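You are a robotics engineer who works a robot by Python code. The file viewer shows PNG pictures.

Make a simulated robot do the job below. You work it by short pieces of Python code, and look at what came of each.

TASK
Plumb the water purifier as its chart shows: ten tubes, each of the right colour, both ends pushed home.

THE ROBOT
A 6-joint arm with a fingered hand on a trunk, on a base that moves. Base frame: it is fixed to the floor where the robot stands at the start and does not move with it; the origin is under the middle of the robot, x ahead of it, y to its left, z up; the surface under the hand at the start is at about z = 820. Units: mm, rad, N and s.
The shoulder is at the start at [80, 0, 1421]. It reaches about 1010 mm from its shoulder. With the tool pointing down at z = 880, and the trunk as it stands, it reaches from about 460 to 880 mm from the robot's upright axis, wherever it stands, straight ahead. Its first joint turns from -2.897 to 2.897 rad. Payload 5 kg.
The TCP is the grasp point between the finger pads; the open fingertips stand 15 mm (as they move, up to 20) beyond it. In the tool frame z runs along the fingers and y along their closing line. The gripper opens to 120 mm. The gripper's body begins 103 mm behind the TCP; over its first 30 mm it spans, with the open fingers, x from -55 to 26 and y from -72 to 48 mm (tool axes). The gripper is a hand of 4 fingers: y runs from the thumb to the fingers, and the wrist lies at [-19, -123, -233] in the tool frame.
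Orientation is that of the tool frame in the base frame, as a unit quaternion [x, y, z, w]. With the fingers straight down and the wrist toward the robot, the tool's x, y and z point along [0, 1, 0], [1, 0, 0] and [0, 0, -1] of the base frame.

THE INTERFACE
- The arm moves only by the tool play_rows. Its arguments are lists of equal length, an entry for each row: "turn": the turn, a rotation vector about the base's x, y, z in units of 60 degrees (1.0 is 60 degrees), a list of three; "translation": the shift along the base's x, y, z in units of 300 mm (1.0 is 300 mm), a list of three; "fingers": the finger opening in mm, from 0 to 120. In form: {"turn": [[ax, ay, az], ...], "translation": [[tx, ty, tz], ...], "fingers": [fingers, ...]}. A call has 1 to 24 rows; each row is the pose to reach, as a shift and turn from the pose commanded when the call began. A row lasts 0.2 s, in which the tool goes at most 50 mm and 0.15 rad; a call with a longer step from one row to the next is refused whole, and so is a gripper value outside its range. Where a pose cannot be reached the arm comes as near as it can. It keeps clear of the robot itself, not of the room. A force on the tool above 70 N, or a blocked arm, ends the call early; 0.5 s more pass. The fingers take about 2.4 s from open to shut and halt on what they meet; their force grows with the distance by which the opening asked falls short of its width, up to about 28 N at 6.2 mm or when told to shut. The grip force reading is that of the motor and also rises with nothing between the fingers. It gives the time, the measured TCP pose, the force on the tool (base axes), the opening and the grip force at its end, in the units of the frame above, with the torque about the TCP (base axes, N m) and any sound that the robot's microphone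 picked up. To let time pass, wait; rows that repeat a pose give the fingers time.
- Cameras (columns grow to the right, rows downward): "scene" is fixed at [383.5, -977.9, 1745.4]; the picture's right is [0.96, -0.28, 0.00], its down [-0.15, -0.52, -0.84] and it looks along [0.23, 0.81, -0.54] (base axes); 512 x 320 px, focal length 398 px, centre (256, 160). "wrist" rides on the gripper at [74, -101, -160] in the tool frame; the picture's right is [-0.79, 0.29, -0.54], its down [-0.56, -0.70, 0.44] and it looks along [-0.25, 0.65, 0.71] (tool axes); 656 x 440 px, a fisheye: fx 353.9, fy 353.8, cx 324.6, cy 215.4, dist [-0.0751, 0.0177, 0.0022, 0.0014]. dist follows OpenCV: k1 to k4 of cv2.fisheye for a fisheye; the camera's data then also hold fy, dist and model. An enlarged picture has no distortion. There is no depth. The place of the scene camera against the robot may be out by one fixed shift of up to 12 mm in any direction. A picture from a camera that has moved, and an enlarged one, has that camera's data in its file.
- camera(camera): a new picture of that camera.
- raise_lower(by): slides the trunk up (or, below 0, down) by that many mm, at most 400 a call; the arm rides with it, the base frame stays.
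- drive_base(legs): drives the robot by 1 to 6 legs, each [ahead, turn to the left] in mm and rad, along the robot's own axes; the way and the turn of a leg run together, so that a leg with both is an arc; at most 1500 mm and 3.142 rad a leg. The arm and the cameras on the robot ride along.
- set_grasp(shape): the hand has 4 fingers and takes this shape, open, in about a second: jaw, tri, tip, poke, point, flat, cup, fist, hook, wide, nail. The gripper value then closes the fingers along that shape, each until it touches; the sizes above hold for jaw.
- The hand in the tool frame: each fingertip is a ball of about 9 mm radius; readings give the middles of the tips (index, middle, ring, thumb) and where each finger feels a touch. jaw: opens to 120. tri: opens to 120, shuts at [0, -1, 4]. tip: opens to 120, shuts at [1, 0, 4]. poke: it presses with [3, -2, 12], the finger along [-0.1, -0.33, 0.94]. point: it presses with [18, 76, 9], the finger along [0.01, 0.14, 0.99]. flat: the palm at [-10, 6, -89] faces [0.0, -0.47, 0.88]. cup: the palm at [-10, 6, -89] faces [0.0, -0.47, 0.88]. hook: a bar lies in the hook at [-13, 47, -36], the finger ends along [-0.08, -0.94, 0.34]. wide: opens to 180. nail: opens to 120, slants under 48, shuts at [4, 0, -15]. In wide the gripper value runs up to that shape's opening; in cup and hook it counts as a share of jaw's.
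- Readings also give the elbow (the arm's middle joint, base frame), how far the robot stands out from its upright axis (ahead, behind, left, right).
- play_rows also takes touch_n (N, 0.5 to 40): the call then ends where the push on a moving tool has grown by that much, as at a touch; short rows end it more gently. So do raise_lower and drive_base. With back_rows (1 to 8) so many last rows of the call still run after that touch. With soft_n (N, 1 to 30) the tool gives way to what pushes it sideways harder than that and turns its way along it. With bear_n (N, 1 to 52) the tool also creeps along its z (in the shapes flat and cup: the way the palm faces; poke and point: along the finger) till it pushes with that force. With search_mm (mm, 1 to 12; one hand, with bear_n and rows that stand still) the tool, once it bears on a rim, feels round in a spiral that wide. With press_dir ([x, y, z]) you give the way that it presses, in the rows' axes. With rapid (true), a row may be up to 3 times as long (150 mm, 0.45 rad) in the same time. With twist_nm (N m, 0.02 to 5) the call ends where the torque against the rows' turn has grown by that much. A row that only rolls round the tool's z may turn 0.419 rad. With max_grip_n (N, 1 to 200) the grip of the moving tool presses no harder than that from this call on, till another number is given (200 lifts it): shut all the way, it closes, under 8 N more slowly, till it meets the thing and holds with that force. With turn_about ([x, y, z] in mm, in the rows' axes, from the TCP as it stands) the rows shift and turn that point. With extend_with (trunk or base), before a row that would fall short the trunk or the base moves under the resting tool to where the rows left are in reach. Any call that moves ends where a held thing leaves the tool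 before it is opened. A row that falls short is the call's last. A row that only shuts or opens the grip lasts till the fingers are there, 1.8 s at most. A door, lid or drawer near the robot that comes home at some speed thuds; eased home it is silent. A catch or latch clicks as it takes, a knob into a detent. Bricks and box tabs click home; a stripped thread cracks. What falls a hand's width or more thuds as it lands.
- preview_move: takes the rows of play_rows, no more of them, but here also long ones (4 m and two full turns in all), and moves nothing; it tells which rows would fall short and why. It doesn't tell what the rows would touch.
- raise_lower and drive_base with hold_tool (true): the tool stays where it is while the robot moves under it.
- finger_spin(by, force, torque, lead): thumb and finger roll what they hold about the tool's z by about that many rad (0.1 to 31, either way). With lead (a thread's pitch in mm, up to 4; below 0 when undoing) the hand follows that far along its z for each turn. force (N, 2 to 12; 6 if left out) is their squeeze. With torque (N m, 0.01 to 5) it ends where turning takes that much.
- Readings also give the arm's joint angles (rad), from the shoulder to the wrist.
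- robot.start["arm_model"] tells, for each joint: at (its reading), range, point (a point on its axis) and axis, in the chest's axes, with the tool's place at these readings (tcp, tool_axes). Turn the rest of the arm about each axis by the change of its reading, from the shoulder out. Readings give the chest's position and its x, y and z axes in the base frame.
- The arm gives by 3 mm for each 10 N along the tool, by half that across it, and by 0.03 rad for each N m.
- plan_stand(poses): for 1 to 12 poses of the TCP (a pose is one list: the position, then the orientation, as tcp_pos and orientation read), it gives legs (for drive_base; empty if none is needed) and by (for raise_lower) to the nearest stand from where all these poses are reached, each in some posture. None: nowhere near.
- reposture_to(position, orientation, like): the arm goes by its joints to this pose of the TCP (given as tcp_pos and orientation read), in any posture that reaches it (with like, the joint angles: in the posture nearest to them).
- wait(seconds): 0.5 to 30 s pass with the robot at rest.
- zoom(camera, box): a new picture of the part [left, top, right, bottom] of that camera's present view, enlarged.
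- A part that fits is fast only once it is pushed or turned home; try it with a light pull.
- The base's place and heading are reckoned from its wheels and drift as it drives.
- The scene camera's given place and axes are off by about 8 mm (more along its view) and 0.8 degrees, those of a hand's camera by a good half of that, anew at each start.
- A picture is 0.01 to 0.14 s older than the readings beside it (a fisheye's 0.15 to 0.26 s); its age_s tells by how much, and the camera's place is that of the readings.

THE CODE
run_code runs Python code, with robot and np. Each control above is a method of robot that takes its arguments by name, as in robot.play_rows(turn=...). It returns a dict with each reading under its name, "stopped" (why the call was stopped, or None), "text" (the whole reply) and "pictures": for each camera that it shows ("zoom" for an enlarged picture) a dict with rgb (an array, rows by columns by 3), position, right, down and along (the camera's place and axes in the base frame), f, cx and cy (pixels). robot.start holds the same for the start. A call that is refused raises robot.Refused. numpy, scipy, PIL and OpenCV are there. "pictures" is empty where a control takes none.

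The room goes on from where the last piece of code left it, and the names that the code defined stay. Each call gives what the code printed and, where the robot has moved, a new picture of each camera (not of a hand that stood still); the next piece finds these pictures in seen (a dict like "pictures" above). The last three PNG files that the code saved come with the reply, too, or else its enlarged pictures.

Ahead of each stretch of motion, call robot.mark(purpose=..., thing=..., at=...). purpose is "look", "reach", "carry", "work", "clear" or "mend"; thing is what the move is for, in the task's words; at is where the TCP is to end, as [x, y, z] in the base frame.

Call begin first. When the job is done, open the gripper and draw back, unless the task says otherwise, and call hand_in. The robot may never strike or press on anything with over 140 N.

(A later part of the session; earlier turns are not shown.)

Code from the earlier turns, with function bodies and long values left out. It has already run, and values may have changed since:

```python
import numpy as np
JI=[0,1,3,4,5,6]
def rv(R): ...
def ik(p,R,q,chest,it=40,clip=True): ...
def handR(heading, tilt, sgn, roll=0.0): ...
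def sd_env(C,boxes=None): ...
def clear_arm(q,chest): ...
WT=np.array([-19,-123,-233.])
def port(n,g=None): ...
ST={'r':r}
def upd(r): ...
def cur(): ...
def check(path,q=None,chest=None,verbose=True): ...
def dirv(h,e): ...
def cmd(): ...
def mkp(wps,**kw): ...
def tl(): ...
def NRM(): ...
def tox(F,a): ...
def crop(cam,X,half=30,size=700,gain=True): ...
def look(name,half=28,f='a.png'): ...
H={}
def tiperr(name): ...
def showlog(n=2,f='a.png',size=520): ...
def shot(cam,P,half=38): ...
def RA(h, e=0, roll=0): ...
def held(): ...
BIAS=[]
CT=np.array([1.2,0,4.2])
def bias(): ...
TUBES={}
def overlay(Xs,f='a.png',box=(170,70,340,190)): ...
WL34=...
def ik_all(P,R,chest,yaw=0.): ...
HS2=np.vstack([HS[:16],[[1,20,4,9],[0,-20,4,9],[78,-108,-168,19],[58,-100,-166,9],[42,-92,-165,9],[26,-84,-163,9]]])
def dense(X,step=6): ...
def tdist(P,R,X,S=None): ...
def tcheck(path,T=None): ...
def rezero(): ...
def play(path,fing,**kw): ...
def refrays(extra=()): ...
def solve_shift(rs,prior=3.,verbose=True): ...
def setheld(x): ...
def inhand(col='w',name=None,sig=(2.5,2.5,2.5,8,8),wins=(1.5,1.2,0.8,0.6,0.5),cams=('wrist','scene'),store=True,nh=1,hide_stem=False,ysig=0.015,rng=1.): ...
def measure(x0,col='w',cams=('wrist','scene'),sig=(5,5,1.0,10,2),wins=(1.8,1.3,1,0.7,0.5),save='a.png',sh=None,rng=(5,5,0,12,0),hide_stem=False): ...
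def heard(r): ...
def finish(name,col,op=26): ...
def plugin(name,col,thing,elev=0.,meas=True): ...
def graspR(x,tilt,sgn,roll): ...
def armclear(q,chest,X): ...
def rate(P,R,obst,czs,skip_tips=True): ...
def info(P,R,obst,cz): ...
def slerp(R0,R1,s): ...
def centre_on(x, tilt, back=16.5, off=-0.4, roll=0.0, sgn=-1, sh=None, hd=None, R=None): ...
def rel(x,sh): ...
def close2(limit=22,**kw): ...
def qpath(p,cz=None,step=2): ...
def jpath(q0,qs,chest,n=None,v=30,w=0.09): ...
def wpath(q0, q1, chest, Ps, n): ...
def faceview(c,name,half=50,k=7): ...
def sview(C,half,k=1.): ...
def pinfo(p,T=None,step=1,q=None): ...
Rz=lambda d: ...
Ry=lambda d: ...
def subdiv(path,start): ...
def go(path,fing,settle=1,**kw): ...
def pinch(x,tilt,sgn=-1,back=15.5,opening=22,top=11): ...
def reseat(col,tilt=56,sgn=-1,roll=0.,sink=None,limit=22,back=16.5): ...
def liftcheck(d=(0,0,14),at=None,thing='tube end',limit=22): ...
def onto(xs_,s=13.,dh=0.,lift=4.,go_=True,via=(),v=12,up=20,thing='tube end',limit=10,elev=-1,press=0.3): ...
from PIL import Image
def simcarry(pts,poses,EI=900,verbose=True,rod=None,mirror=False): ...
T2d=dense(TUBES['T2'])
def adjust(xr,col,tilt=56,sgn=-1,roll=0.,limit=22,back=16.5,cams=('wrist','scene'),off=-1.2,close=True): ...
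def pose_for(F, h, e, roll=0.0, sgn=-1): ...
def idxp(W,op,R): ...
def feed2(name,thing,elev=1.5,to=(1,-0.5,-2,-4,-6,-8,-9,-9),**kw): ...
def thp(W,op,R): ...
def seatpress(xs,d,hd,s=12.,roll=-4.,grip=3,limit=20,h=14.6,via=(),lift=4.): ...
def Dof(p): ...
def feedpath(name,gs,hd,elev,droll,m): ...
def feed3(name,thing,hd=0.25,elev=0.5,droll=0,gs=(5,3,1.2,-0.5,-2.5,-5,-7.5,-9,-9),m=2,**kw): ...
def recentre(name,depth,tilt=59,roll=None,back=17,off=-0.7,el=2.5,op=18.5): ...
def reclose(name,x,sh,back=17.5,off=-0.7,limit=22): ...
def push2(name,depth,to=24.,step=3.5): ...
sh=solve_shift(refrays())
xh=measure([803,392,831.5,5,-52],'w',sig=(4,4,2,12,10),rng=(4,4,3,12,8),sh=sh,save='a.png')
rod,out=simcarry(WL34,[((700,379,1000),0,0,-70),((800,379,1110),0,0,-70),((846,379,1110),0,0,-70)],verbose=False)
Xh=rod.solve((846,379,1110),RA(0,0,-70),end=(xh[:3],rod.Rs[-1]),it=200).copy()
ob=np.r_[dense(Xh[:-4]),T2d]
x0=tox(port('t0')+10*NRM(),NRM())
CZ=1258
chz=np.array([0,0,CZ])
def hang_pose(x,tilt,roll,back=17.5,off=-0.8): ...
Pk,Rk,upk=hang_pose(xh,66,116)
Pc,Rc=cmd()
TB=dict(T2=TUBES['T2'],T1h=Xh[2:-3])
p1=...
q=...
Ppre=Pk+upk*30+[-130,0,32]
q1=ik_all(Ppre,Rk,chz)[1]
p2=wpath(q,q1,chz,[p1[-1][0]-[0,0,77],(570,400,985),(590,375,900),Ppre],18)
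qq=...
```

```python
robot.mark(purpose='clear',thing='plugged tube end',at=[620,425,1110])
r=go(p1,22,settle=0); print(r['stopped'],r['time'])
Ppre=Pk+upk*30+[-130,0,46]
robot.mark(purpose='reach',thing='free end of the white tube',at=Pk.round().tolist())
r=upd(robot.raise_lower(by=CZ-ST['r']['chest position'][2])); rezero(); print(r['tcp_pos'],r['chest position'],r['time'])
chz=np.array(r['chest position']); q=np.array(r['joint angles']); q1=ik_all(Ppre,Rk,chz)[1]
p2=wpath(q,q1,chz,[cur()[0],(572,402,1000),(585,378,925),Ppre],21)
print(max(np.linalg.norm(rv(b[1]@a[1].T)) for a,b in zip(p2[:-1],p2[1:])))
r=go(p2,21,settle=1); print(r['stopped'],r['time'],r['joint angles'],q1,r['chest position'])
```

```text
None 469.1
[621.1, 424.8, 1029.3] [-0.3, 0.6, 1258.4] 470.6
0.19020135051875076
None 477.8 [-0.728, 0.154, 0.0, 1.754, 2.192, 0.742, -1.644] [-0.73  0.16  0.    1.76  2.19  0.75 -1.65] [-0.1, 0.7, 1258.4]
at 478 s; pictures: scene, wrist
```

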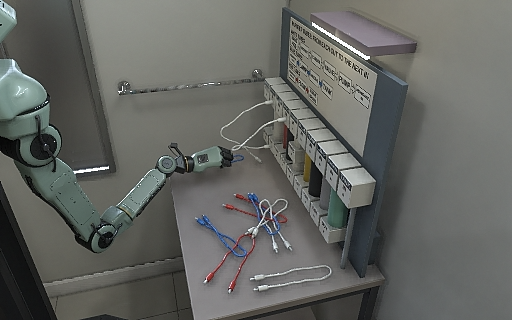

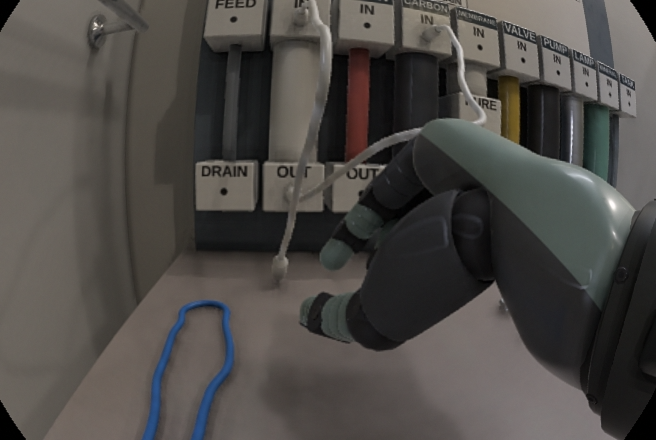

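```python
xh=measure(xh,'w',sig=(3,3,2,8,8),rng=(3,3,3,8,6),save='a.png')
Pk,Rk,upk=hang_pose(xh,65,117,back=18); b=bias(); print(b)
p=mkp([(Pk-b+upk*30+[-45,0,10],Rk),(Pk-b+upk*26+[-6,0,3],Rk,0.7),(Pk-b+upk*7+[0,0,1],Rk,0.4)],v=26); check(p); tcheck(p,TB)
r=go(p,22,settle=2); tl(); print(r['stopped'],r['wrist_force'],bias())
x=measure(xh,'w',sig=(3,3,2,8,8),rng=(3,3,3,8,6),save='b.png'); o=rel(x,H['sh'])
```

```text
plug [802.9  394.14 832.16   5.81 -50.18] [(0.46, 84), (0.89, 90)] sd [0.07 0.08 0.08 0.44 0.15]
[-1.17  0.47 -1.75]
rows 10 bad [] margin 0.67 jump 0.09 |q6|min 0.50 hand 5 (6, 3) arm 22 qend [-0.59  0.45  1.21  1.98  0.51 -1.34]
  tubes: ['T2 -6 (row 9, ball 2, [745. 346. 935.])', 'T1h 26 (row 9, ball 11, [729. 385. 926.])']
   idx [2.0, 20.2, 5.2] thb [-0.3, -20.5, 2.7] touch None None gap 23.1 grip 0.1
None [0.6, -0.3, 0.3] [-1.57 -0.89 -1.75]
plug [802.98 393.98 829.72   7.5  -51.43] [(0.83, 59), (0.29, 21)] sd [0.4  0.11 0.33 0.5  0.57]
  tips: 21.2 behind, 1.4 to +y, 6.6 above; tilt 65 yaw -1
at 480 s; pictures: scene, wrist, a.png, b.png
```

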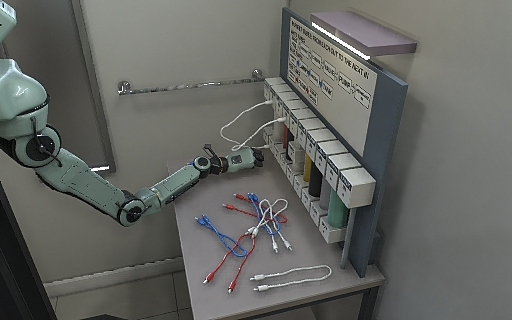

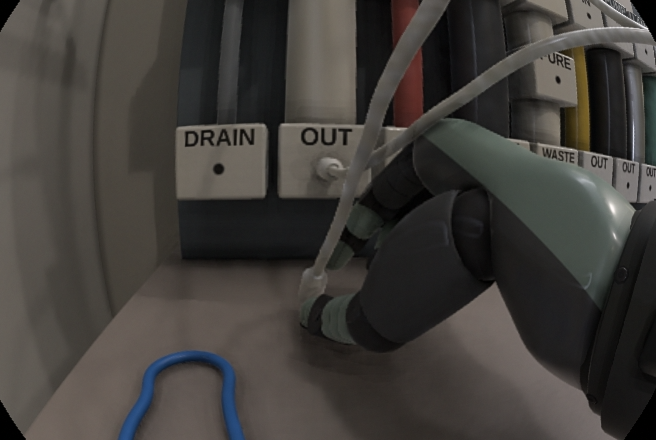

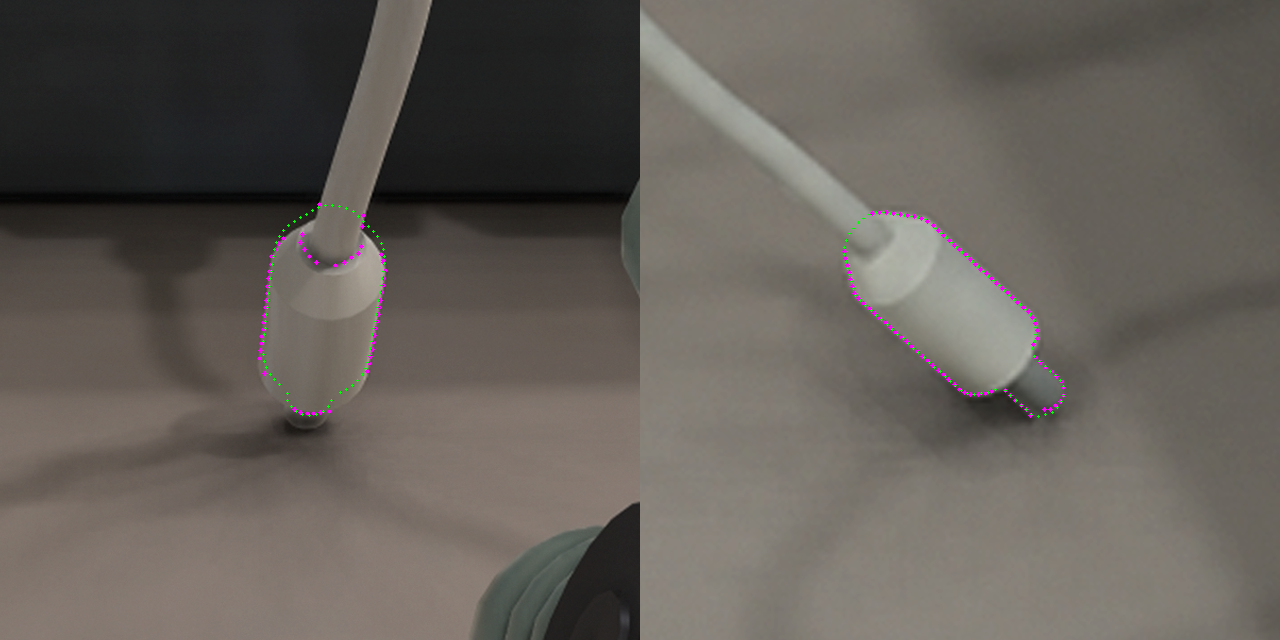

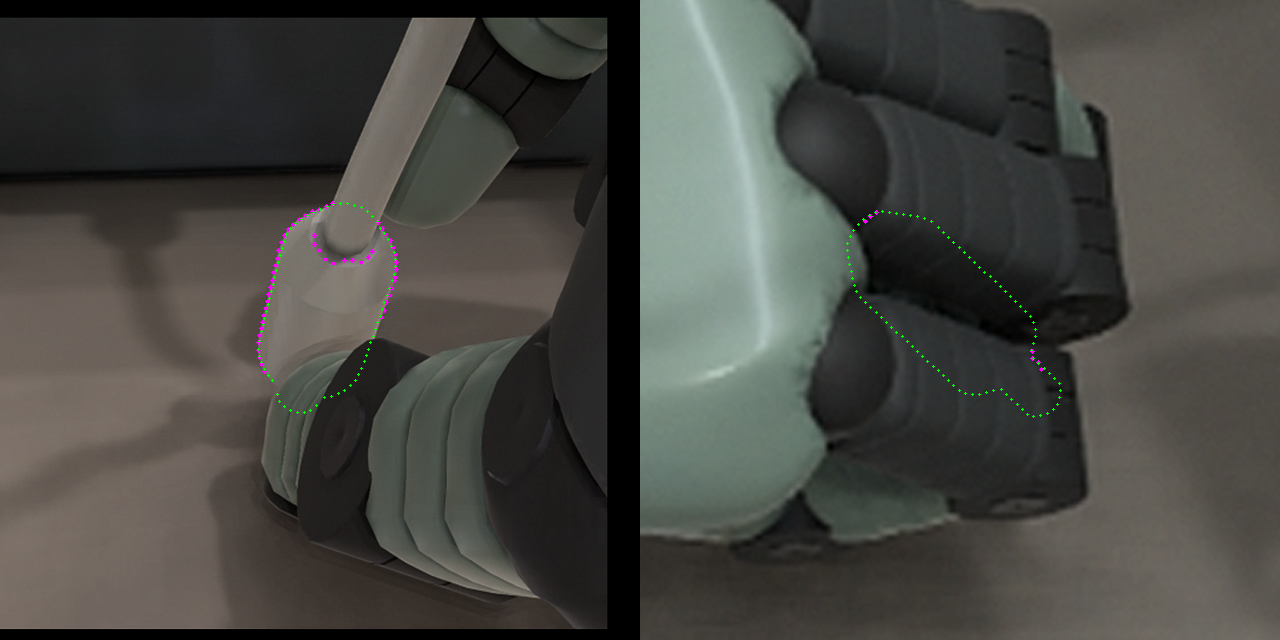

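```python
def shift_to(x,o,back=17.5,off=-0.9,op=19.5,n=2):
    P,R=cur(); Pc,Rc=cmd(); a=dirv(x[3],x[4]); up=np.cross(a,R[:,1]); up*=np.sign(-up@R[:,2]); up/=np.linalg.norm(up)
    d=a*(o[0]-back)-R[:,1]*o[1]+up*(off-o[2]); return play([(Pc+d*(k+1)/n,Rc) for k in range(n)]+[(Pc+d,Rc)]*2,op)
r=shift_to(x,o); tl(); print(r['wrist_force'])
x=measure(x,'w',cams=('wrist',),sig=(2,2,1.5,4,3),rng=(2,2,2,4,3),save='b.png'); o=rel(x,H['sh'])
```

```text
idx [0.6, 18.9, 4.9] thb [-0.3, -18.9, 3.7] touch None [-7.6, -20.8, 14.2] gap 20.1 grip 0.1
[-0.6, 0.4, -0.1]
plug [802.26 393.51 830.85   5.66 -48.95] [(0.74, 50)] sd [2.48 0.4  0.96 0.83 1.17]
  tips: 15.7 behind, 1.0 to +y, -1.3 above; tilt 65 yaw 1
at 482 s; pictures: scene, wrist, b.png
```

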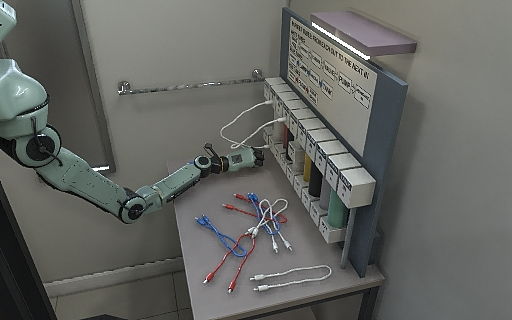

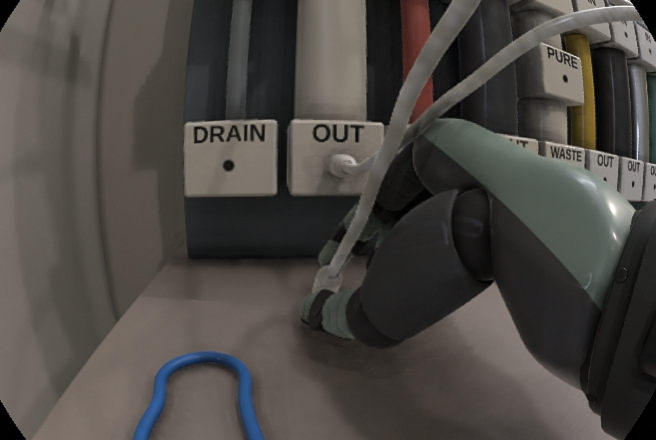

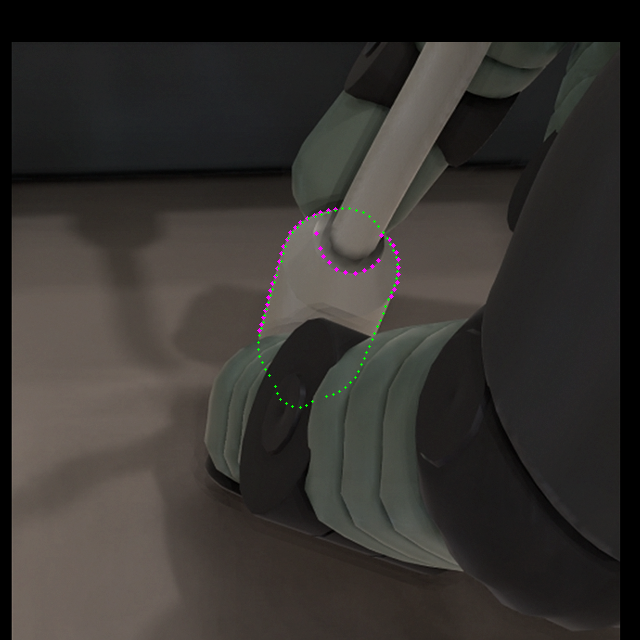

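```python
Pc,Rc=cmd(); r=play([(Pc+[0,0,0.7],Rc)]*2,0,max_grip_n=10); tl(); setheld(x); H['b']=bias()
if held():
    ok=liftcheck((-3,4,16),at=[806,452,1108],thing='white tube end for MAINS FEED',limit=22); print(ok)
    x,q=inhand('w',cams=('wrist',),ysig=0.03); showlog(1,'a.png')
```

```text
idx [3.7, 13.9, 4.7] thb [0.1, -13.6, 3.4] touch [0.6, 8.0, 3.8] [0.1, -7.4, 2.8] gap 12.4 grip 10.0
   idx [6.6, 12.1, 4.5] thb [-6.1, -10.8, 1.8] touch [2.4, 7.3, 4.3] [-3.3, -5.1, 2.0] gap 10.7 grip 21.6
True
held [800.54 396.02 848.32   9.08 -49.27] [(0.72, 50)] sh [-0.47 -0.93  0.73] pinch 14.1 behind, -3.4 above, tilt 67 yaw 0.4
at 484 s; pictures: scene, wrist, a.png
```

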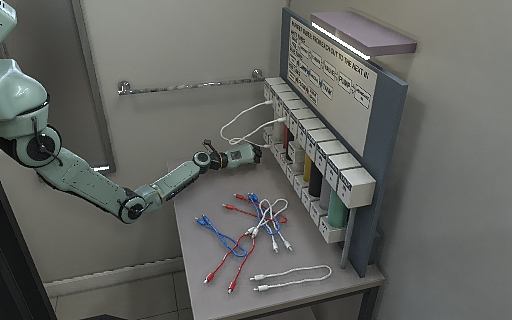

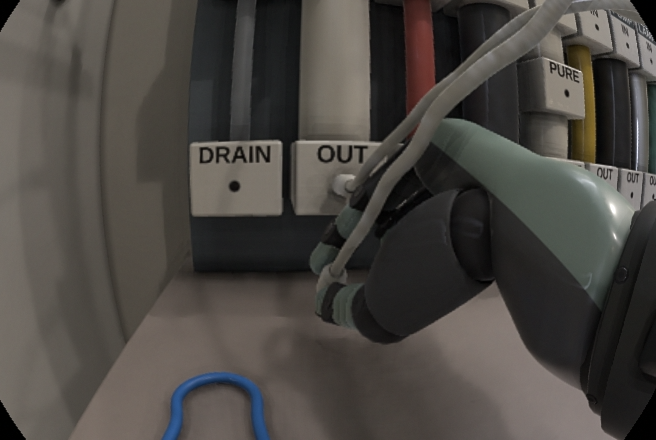

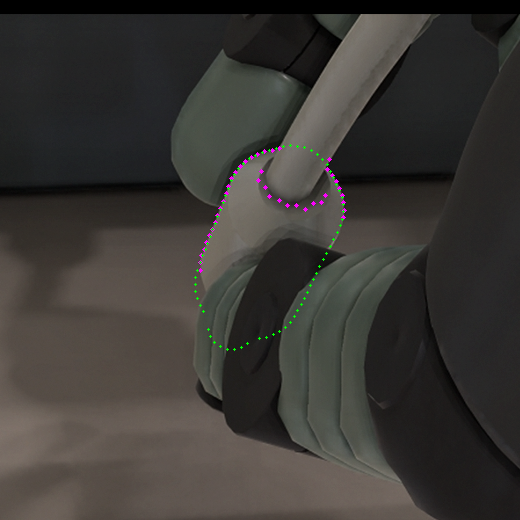

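```python
Pc,Rc=cmd(); r=play([(Pc+[-4,2,2],Rc),(Pc+[-8,4,4],Rc)],0,max_grip_n=11); tl()
if held(): x,q=inhand('w',cams=('wrist',),ysig=0.03); showlog(1,'a.png')
```

```text
idx [2.4, 14.0, 5.2] thb [-3.4, -14.0, 2.3] touch [0.0, 7.2, 4.6] [-2.0, -6.7, 3.0] gap 8.4 grip 11.6
held [791.88 398.99 849.91   4.94 -50.92] [(0.72, 43)] sh [0.77 0.63 0.33] pinch 15.5 behind, -4.2 above, tilt 64 yaw -0.1
at 485 s; pictures: scene, wrist, a.png
```

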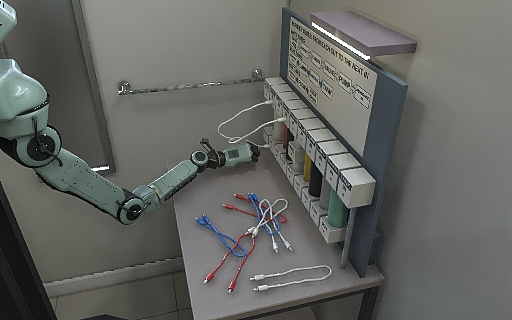

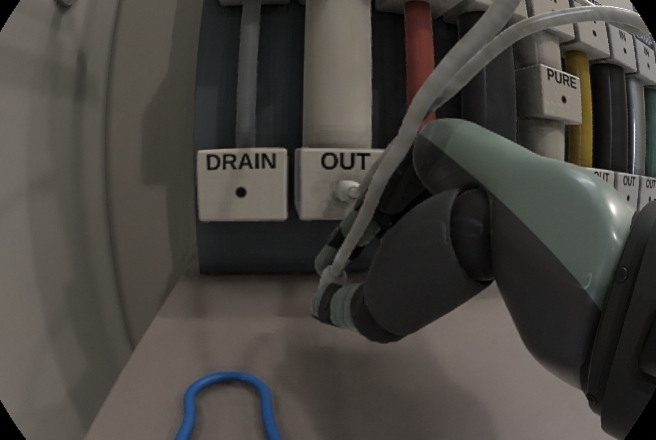

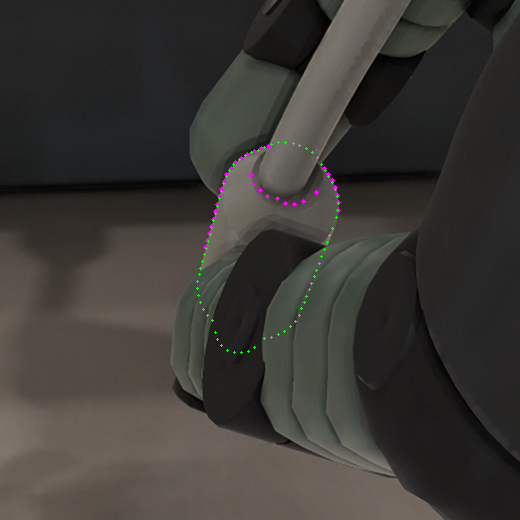

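```python
way=[([775,420,885],6,-48,116),([755,448,975],5,-30,113),([760,458,1062],3,-10,108),([797,457,1107],1,0,104),([824,456,1110],0.5,0,103)]
w=[pose_for(*a) for a in way]; w[-1]+=(0.55,)
p=mkp(w,v=34,w=0.11); ck=check(p); pinfo(p,dict(T2=TUBES['T2']),step=2)
print([round(Dof([pose_for([x_,456,1110],0.25,0,ro)])) for x_,ro in ((841,103),(857,103),(857,98))])
```

```text
rows 13 bad [] margin 0.83 jump 0.22 |q6|min 0.52 hand 34 (0, 3) arm 44 qend [-0.61  0.72  0.92  0.36  0.72 -0.22]
0  [776. 404. 875.] [-0.63  0.46  1.27  2.04  0.56 -1.42] arm 44 env 32 T2 -23
2  [757. 427. 922.] [-0.68  0.44  1.35  1.92  0.56 -1.36] arm 56 env 61 T2 -6
4  [743. 445. 978.] [-0.72  0.44  1.36  1.55  0.53 -1.1 ] arm 61 env 66 
6  [ 740.  453. 1028.] [-0.72  0.47  1.31  1.12  0.53 -0.78] arm 62 env 67 
8  [ 750.  458. 1075.] [-0.69  0.54  1.21  0.7   0.59 -0.47] arm 68 env 71 
10  [ 786.  458. 1109.] [-0.63  0.67  1.01  0.41  0.69 -0.26] arm 88 env 48 
12  [ 805.  458. 1113.] [-0.61  0.72  0.92  0.36  0.72 -0.22] arm 91 env 29 T2 27
[717, 729, 720]
at 485 s; pictures: none, as the robot has not moved
```

```python
way=[([768,436,872],6,-49,116),([752,457,970],4,-31,113),([760,459,1062],3,-10,108),([797,457,1107],1,0,104),([824,456,1110],0.5,0,103)]
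w=[pose_for(*a) for a in way]; w[-1]+=(0.55,)
p=mkp(w,v=34,w=0.11); ck=check(p); tcheck(p,dict(T2=TUBES['T2']))
robot.mark(purpose='carry',thing='white tube end for MAINS FEED',at=p[-1][0].round().tolist())
r=go(p,0,max_grip_n=11); tl(); print(r['stopped'],r['time'])
if held(): x,q=inhand('w','t0',ysig=0.05,nh=0); showlog(1,'a.png'); print(solve_shift(refrays()))
```

```text
rows 13 bad [] margin 0.84 jump 0.22 |q6|min 0.55 hand 31 (0, 3) arm 43 qend [-0.61  0.72  0.92  0.36  0.72 -0.22]
  tubes: ['T2 -18 (row 0, ball 11, [726. 334. 946.])']
   idx [2.1, 12.8, 5.2] thb [-2.0, -14.3, 2.8] touch [0.5, 7.3, 3.3] [-1.0, -7.7, 3.9] gap 8.0 grip 11.0
None 488.4
held [ 826.07  460.87 1112.1     8.75    0.34] [(0.33, 46), (0.96, 46)] sh [ 0.14 -0.78 -2.21] pinch 17.5 behind, -2.2 above, tilt 72 yaw -1.8 ('tip-port', array([-6.1 ,  6.76,  2.08]))
 shift [0. 0. 0.] sd [3. 3. 3.] []
[0. 0. 0.]
at 488 s; pictures: scene, wrist, a.png
```

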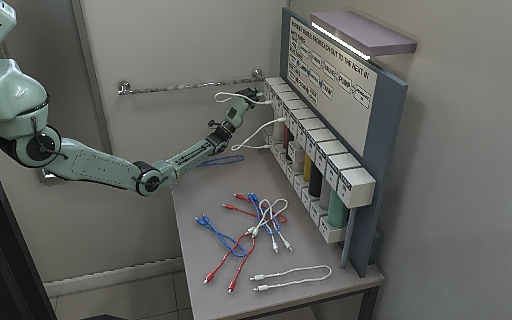

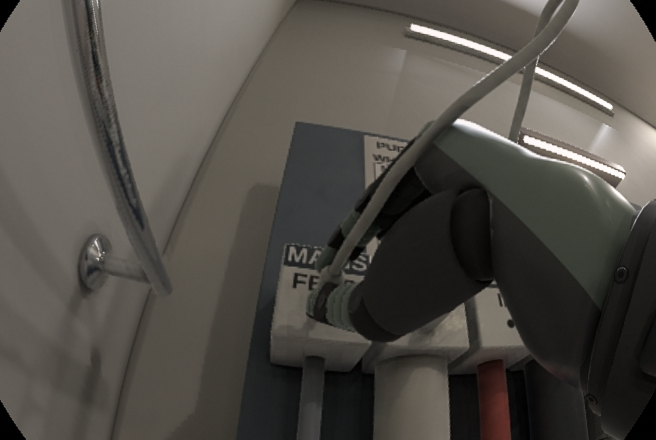

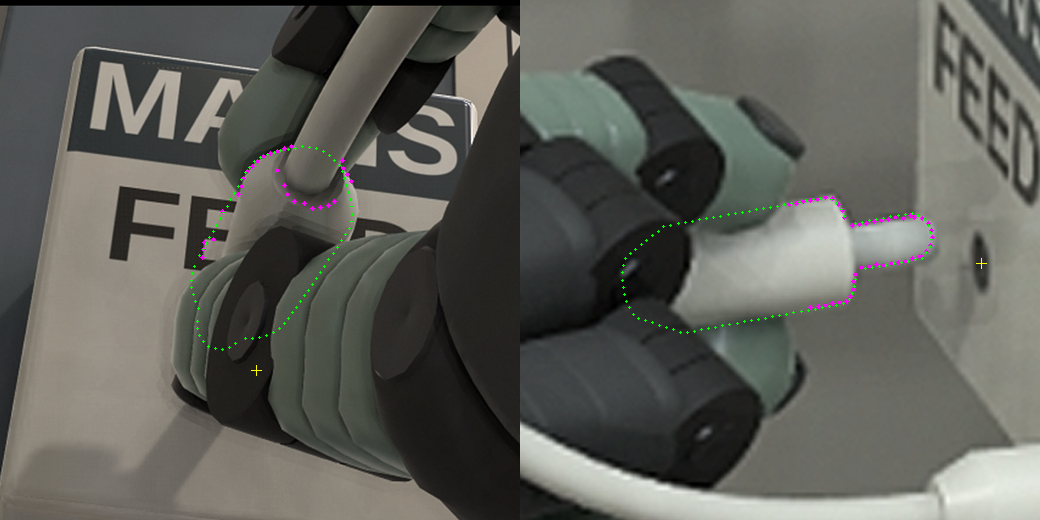

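```python
cw=shot('wrist',port('t0'),75); cw['position']=cw['position']+np.array([0.14,-0.78,-2.21])
c2=shot('wrist',port('t2'),60); c2['position']=c2['position']+np.array([0.14,-0.78,-2.21])
Image.fromarray(np.hstack([faceview(cw,'t0',50,7),faceview(c2,'t2',50,7)])).save('a.png'); print(cw['position'],cur()[0]-cmd()[0],bias(),H['b'])
```

```text
[ 628.45  478.8  1003.42] [-0.21  0.85 -0.09] [-0.06  0.07 -2.3 ] [-0.06  0.07 -2.3 ]
at 488 s; pictures: a.png
```

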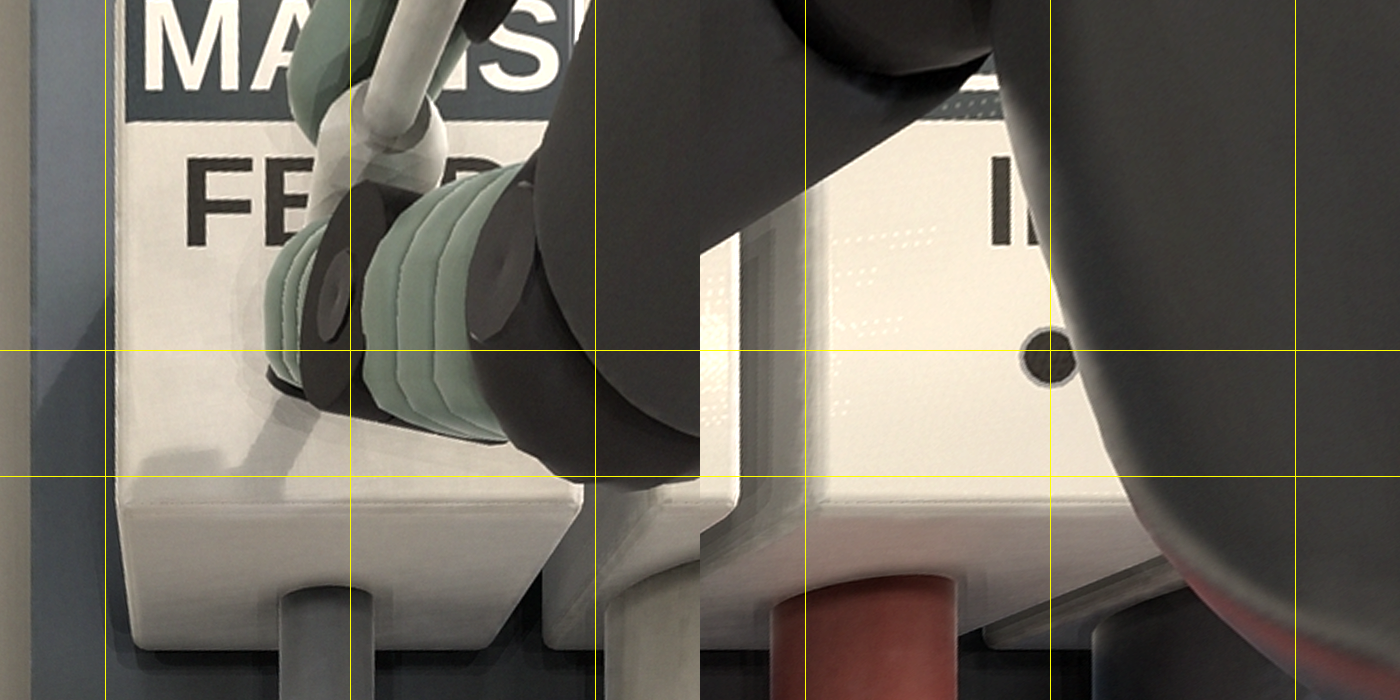

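```python
def setsh(sh): BIAS[:]=[cur()[0]-cmd()[0]+np.array(sh,float)]
setsh([0.1,-0.8,-1.2]); x,q=inhand('w','t0',ysig=0.05,nh=0)
p=feedpath('t0',(6,5.5,5,5),1.0,0.5,0,3); print(Dof(p),Dof(feedpath('t0',(-24,),0.25,0,0,1)))
robot.mark(purpose='work',thing='white tube end into MAINS FEED',at=[824,458,1113])
b0_=bias().copy(); r=play(p,0); tl(); BIAS[:]=[b0_]
x,q=inhand('w','t0',ysig=0.05,nh=0); showlog(1,'a.png')
sh=cmd()[0]+b0_-cur()[0]; cw=shot('wrist',port('t0'),75); cw['position']=cw['position']+sh; Image.fromarray(faceview(cw,'t0',50,7)).save('b.png')
```

```text
held [ 826.25  460.67 1112.42    8.2    -1.39] [(0.48, 46), (0.94, 48)] sh [ 0.1 -0.8 -1.2] pinch 17.7 behind, -2.2 above, tilt 71 yaw -3.4 ('tip-port', array([-5.91,  6.44,  1.98]))
718.957890914965 739.4478132078374
   idx [2.1, 12.8, 5.2] thb [-2.0, -14.3, 2.8] touch [0.8, 8.5, 4.3] [-0.9, -6.8, 2.9] gap 8.0 grip 11.2
held [ 826.49  453.02 1109.62   -5.18   -0.56] [(0.75, 44), (0.77, 60)] sh [0.38 0.63 2.37] pinch 17.6 behind, -3.2 above, tilt 65 yaw -2.6 ('tip-port', array([-5.58, -4.43, -0.61]))
at 490 s; pictures: scene, wrist, a.png, b.png
```

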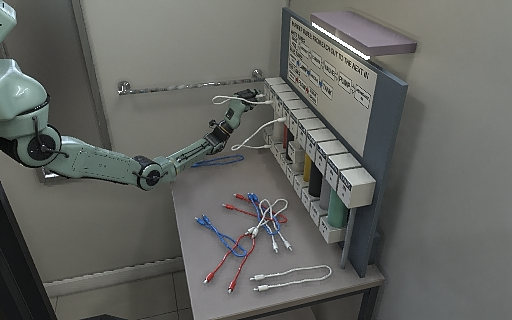

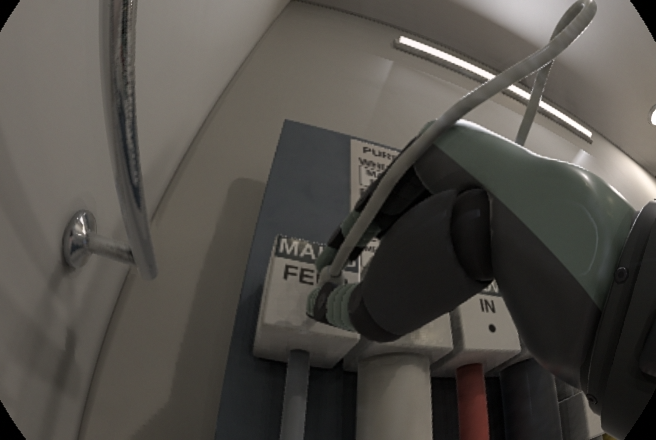

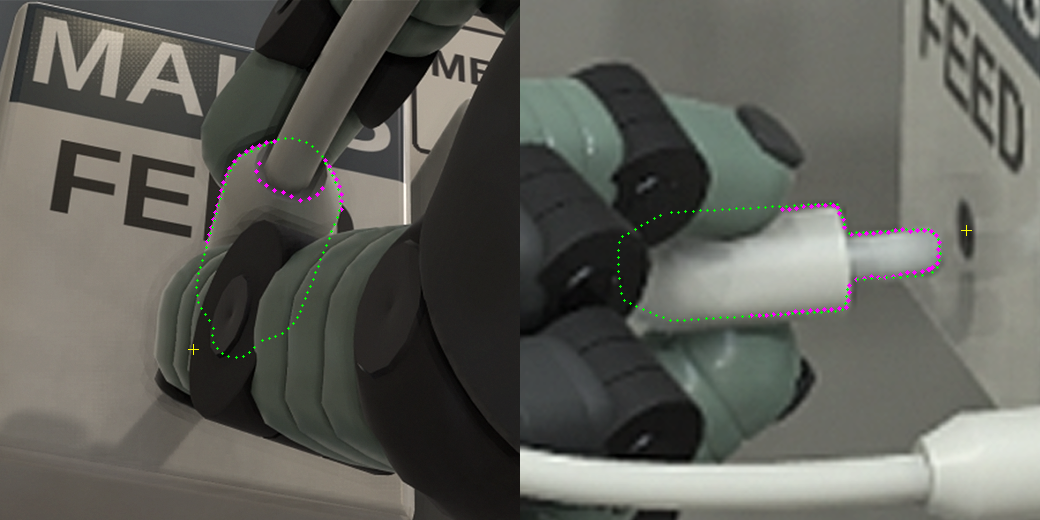

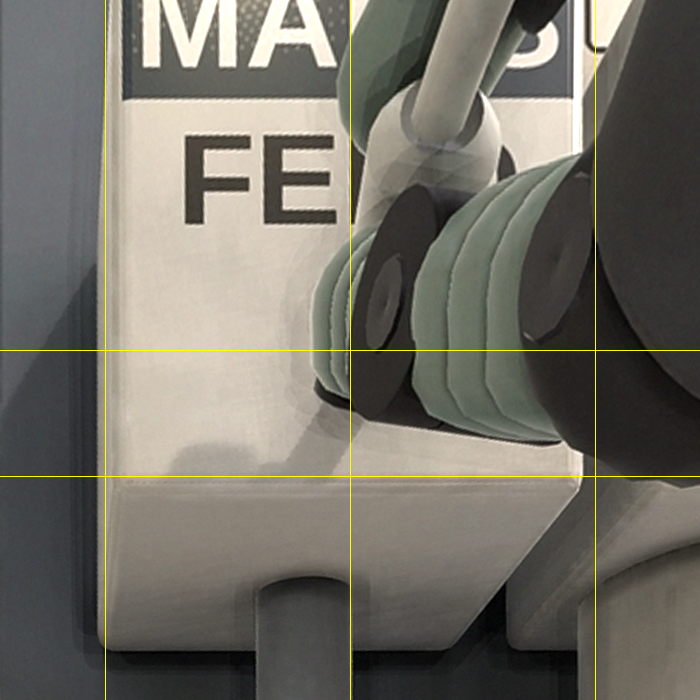

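```python
rs=refrays(); print([r_[0] for r_ in rs]); 
c2=shot('wrist',port('t2'),60); cw=shot('wrist',port('t0'),75); sh=np.array([0.3,0.3,0.1])
for c_ in (c2,cw): c_['position']=c_['position']+sh
Image.fromarray(np.hstack([faceview(cw,'t0',50,7),faceview(c2,'t2',50,7)])).save('b.png')
if rs: solve_shift(rs)
setsh(sh); x,q=inhand('w','t0',ysig=0.05,nh=0); showlog(1,'a.png')
```

```text
[]
held [ 826.61  453.01 1109.32   -4.17    3.25] [(0.76, 45), (0.9, 60)] sh [0.3 0.3 0.1] pinch 17.8 behind, -3.0 above, tilt 67 yaw 0.9 ('tip-port', array([-5.46, -4.19,  0.  ]))
at 490 s; pictures: b.png, a.png
```

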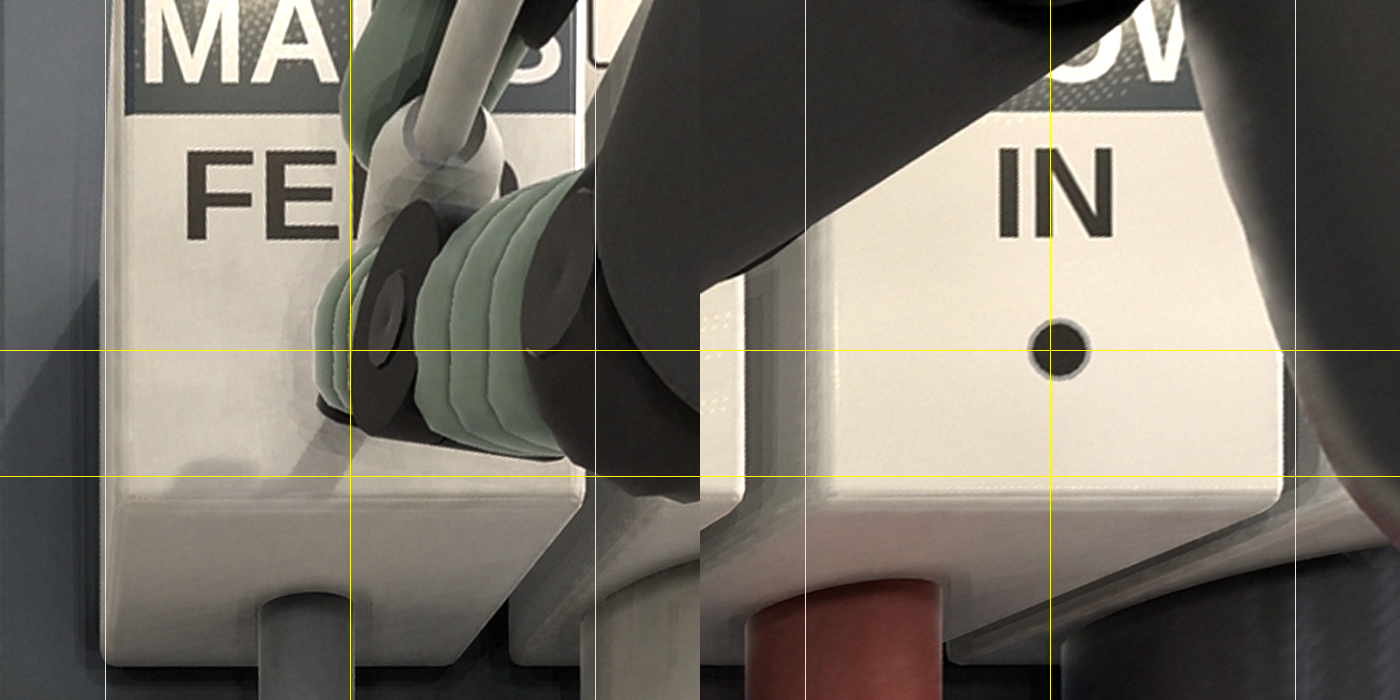

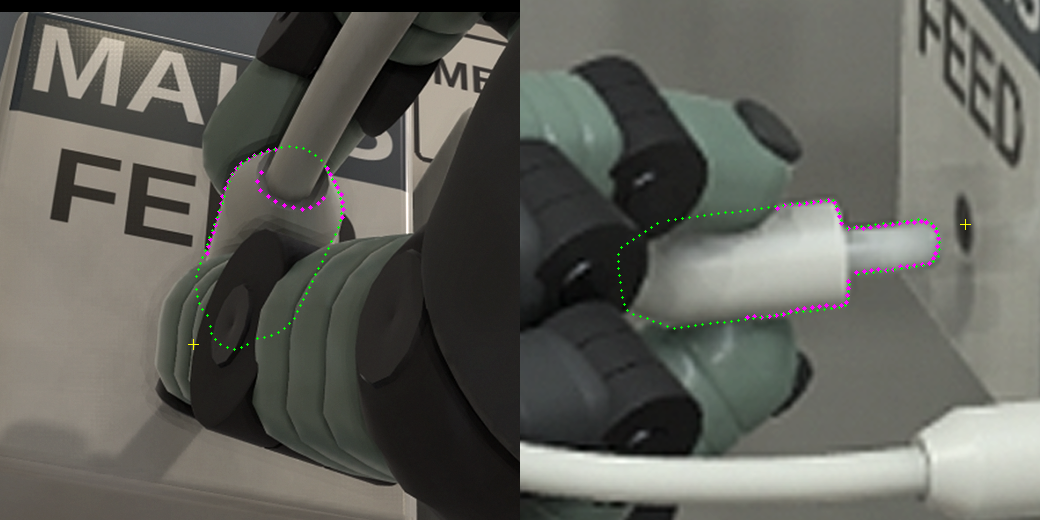

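```python
H['b']=H['b']+[0,0.3,0]
r=feed3('t0','white tube end into MAINS FEED',hd=0,elev=1.5,gs=(5,3.5,2,0.5,-1,-3,-5.5,-8,-8),m=3,max_grip_n=13)
setsh([0.3,0.5,0.1]); c_=shot('scene',port('t0')-[15,0,0],30); Image.fromarray(np.hstack([crop('wrist',port('t0')-[20,0,0],32),crop('scene',port('t0')-[15,0,0],32)])).save('a.png')
```

```text
droll 0 D 718.3390511097981
 fed: lag [-4.12  0.51  1.04] F [-5.9, 0.6, -2.1] None [] 491.5
   idx [3.5, 13.0, 4.4] thb [-2.0, -13.9, 2.9] touch [1.4, 7.1, 4.0] [-1.2, -6.1, 3.6] gap 7.4 grip 13.0
at 492 s; pictures: scene, wrist, a.png
```

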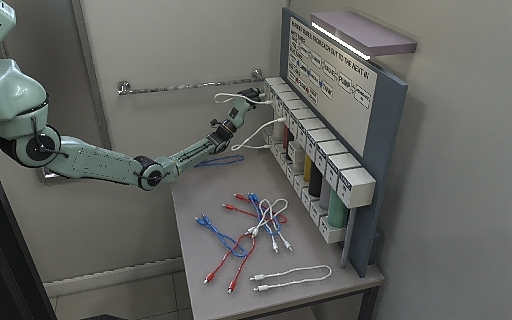

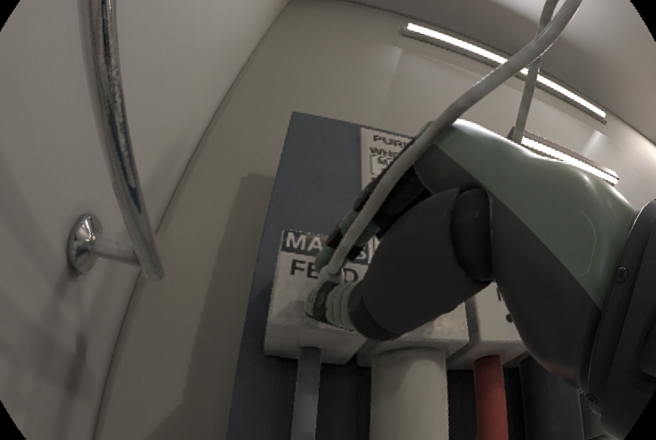

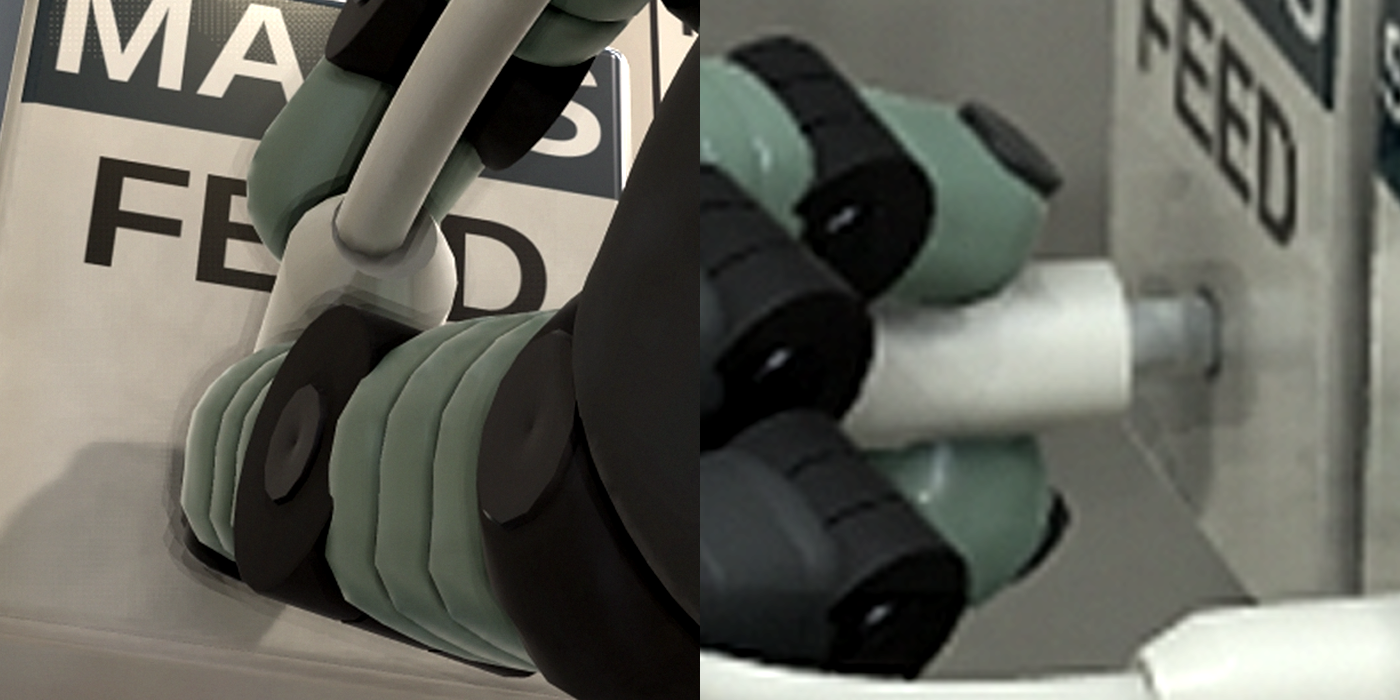

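```python
def push3(name,L,lat=(0,0,0),step=3.5,limit=18):
    Pc,Rc=cmd(); n=int(np.ceil(L/step)); lat=np.array(lat,float); p=[(Pc+lat+NRM()*L*(k+1)/n,Rc) for k in range(n)]; p+=p[-1:]*2; print(' D',Dof(p))
    r=play(p,0,max_grip_n=limit); F=np.array(r.get('mean force') or r['wrist_force'])
    print(' push',tiperr(name),'F',F,r['stopped'],heard(r)); tl(); return any('snap' in l or 'click' in l for l in heard(r))
ok=push3('t0',16,lat=(0,0,-0.8)); print(ok); look('t0')
```

```text
D 731.307235305803
 push [14.36 -0.11  2.56] F [-16.85  -2.35  -2.41] None ['heard: snap']
   idx [3.5, 13.0, 4.4] thb [-2.0, -13.9, 2.9] touch [1.1, 8.3, 3.8] [-0.6, -6.7, 3.2] gap 7.4 grip 17.7
True
at 493 s; pictures: scene, wrist, a.png
```

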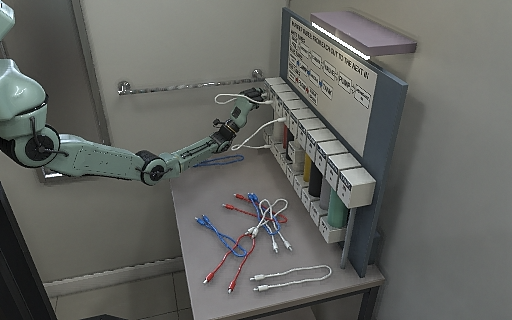

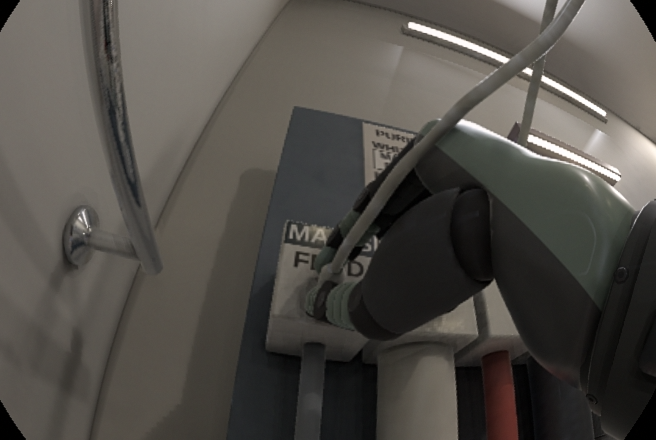

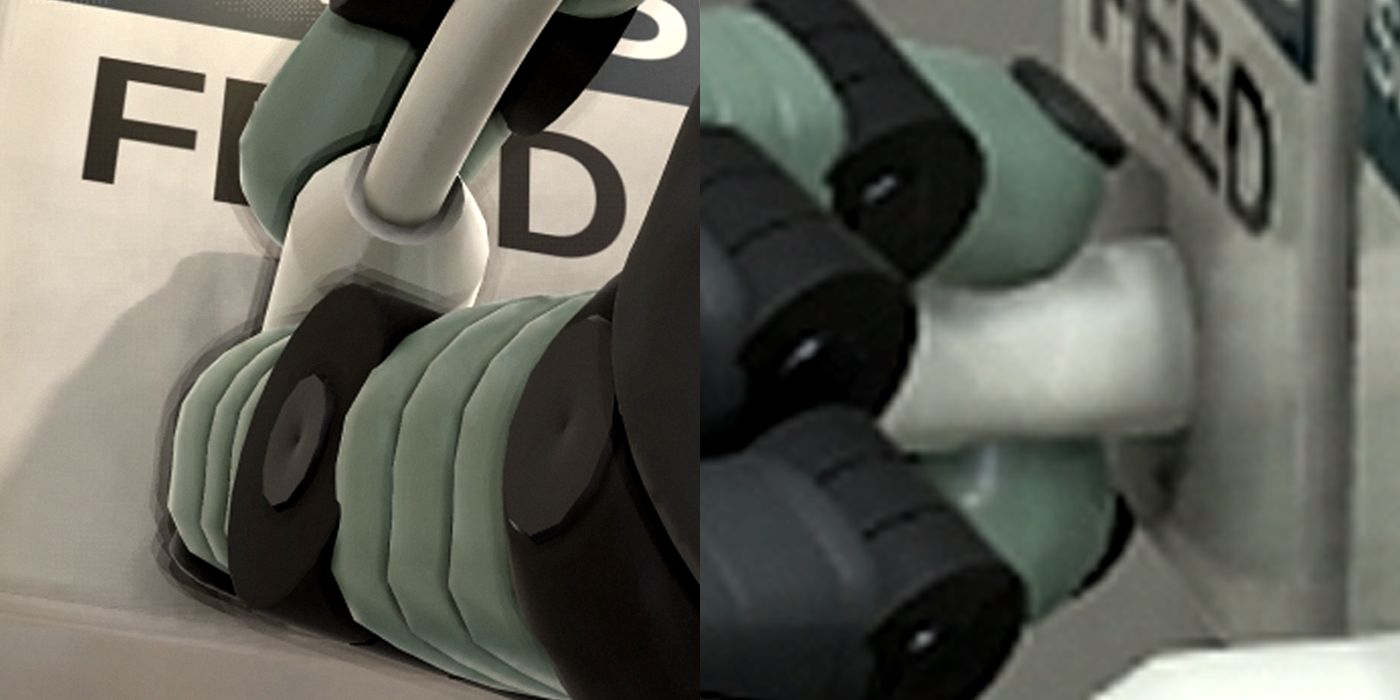

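```python
r=finish('t0','w'); tl(); print(r['time'],cur()[0])
Image.fromarray(sview([740,410,1080],130)).save('c.png')
```

```text
pull F [5.82, 1.74, -1.78] moved [-2.1 -0.3  0.4]
   idx [0.8, 22.6, 5.4] thb [0.7, -24.4, 2.1] touch None None gap 26.2 grip 0.0
495.2 [ 821.1  457.2 1111.9]
at 495 s; pictures: scene, wrist, c.png
```

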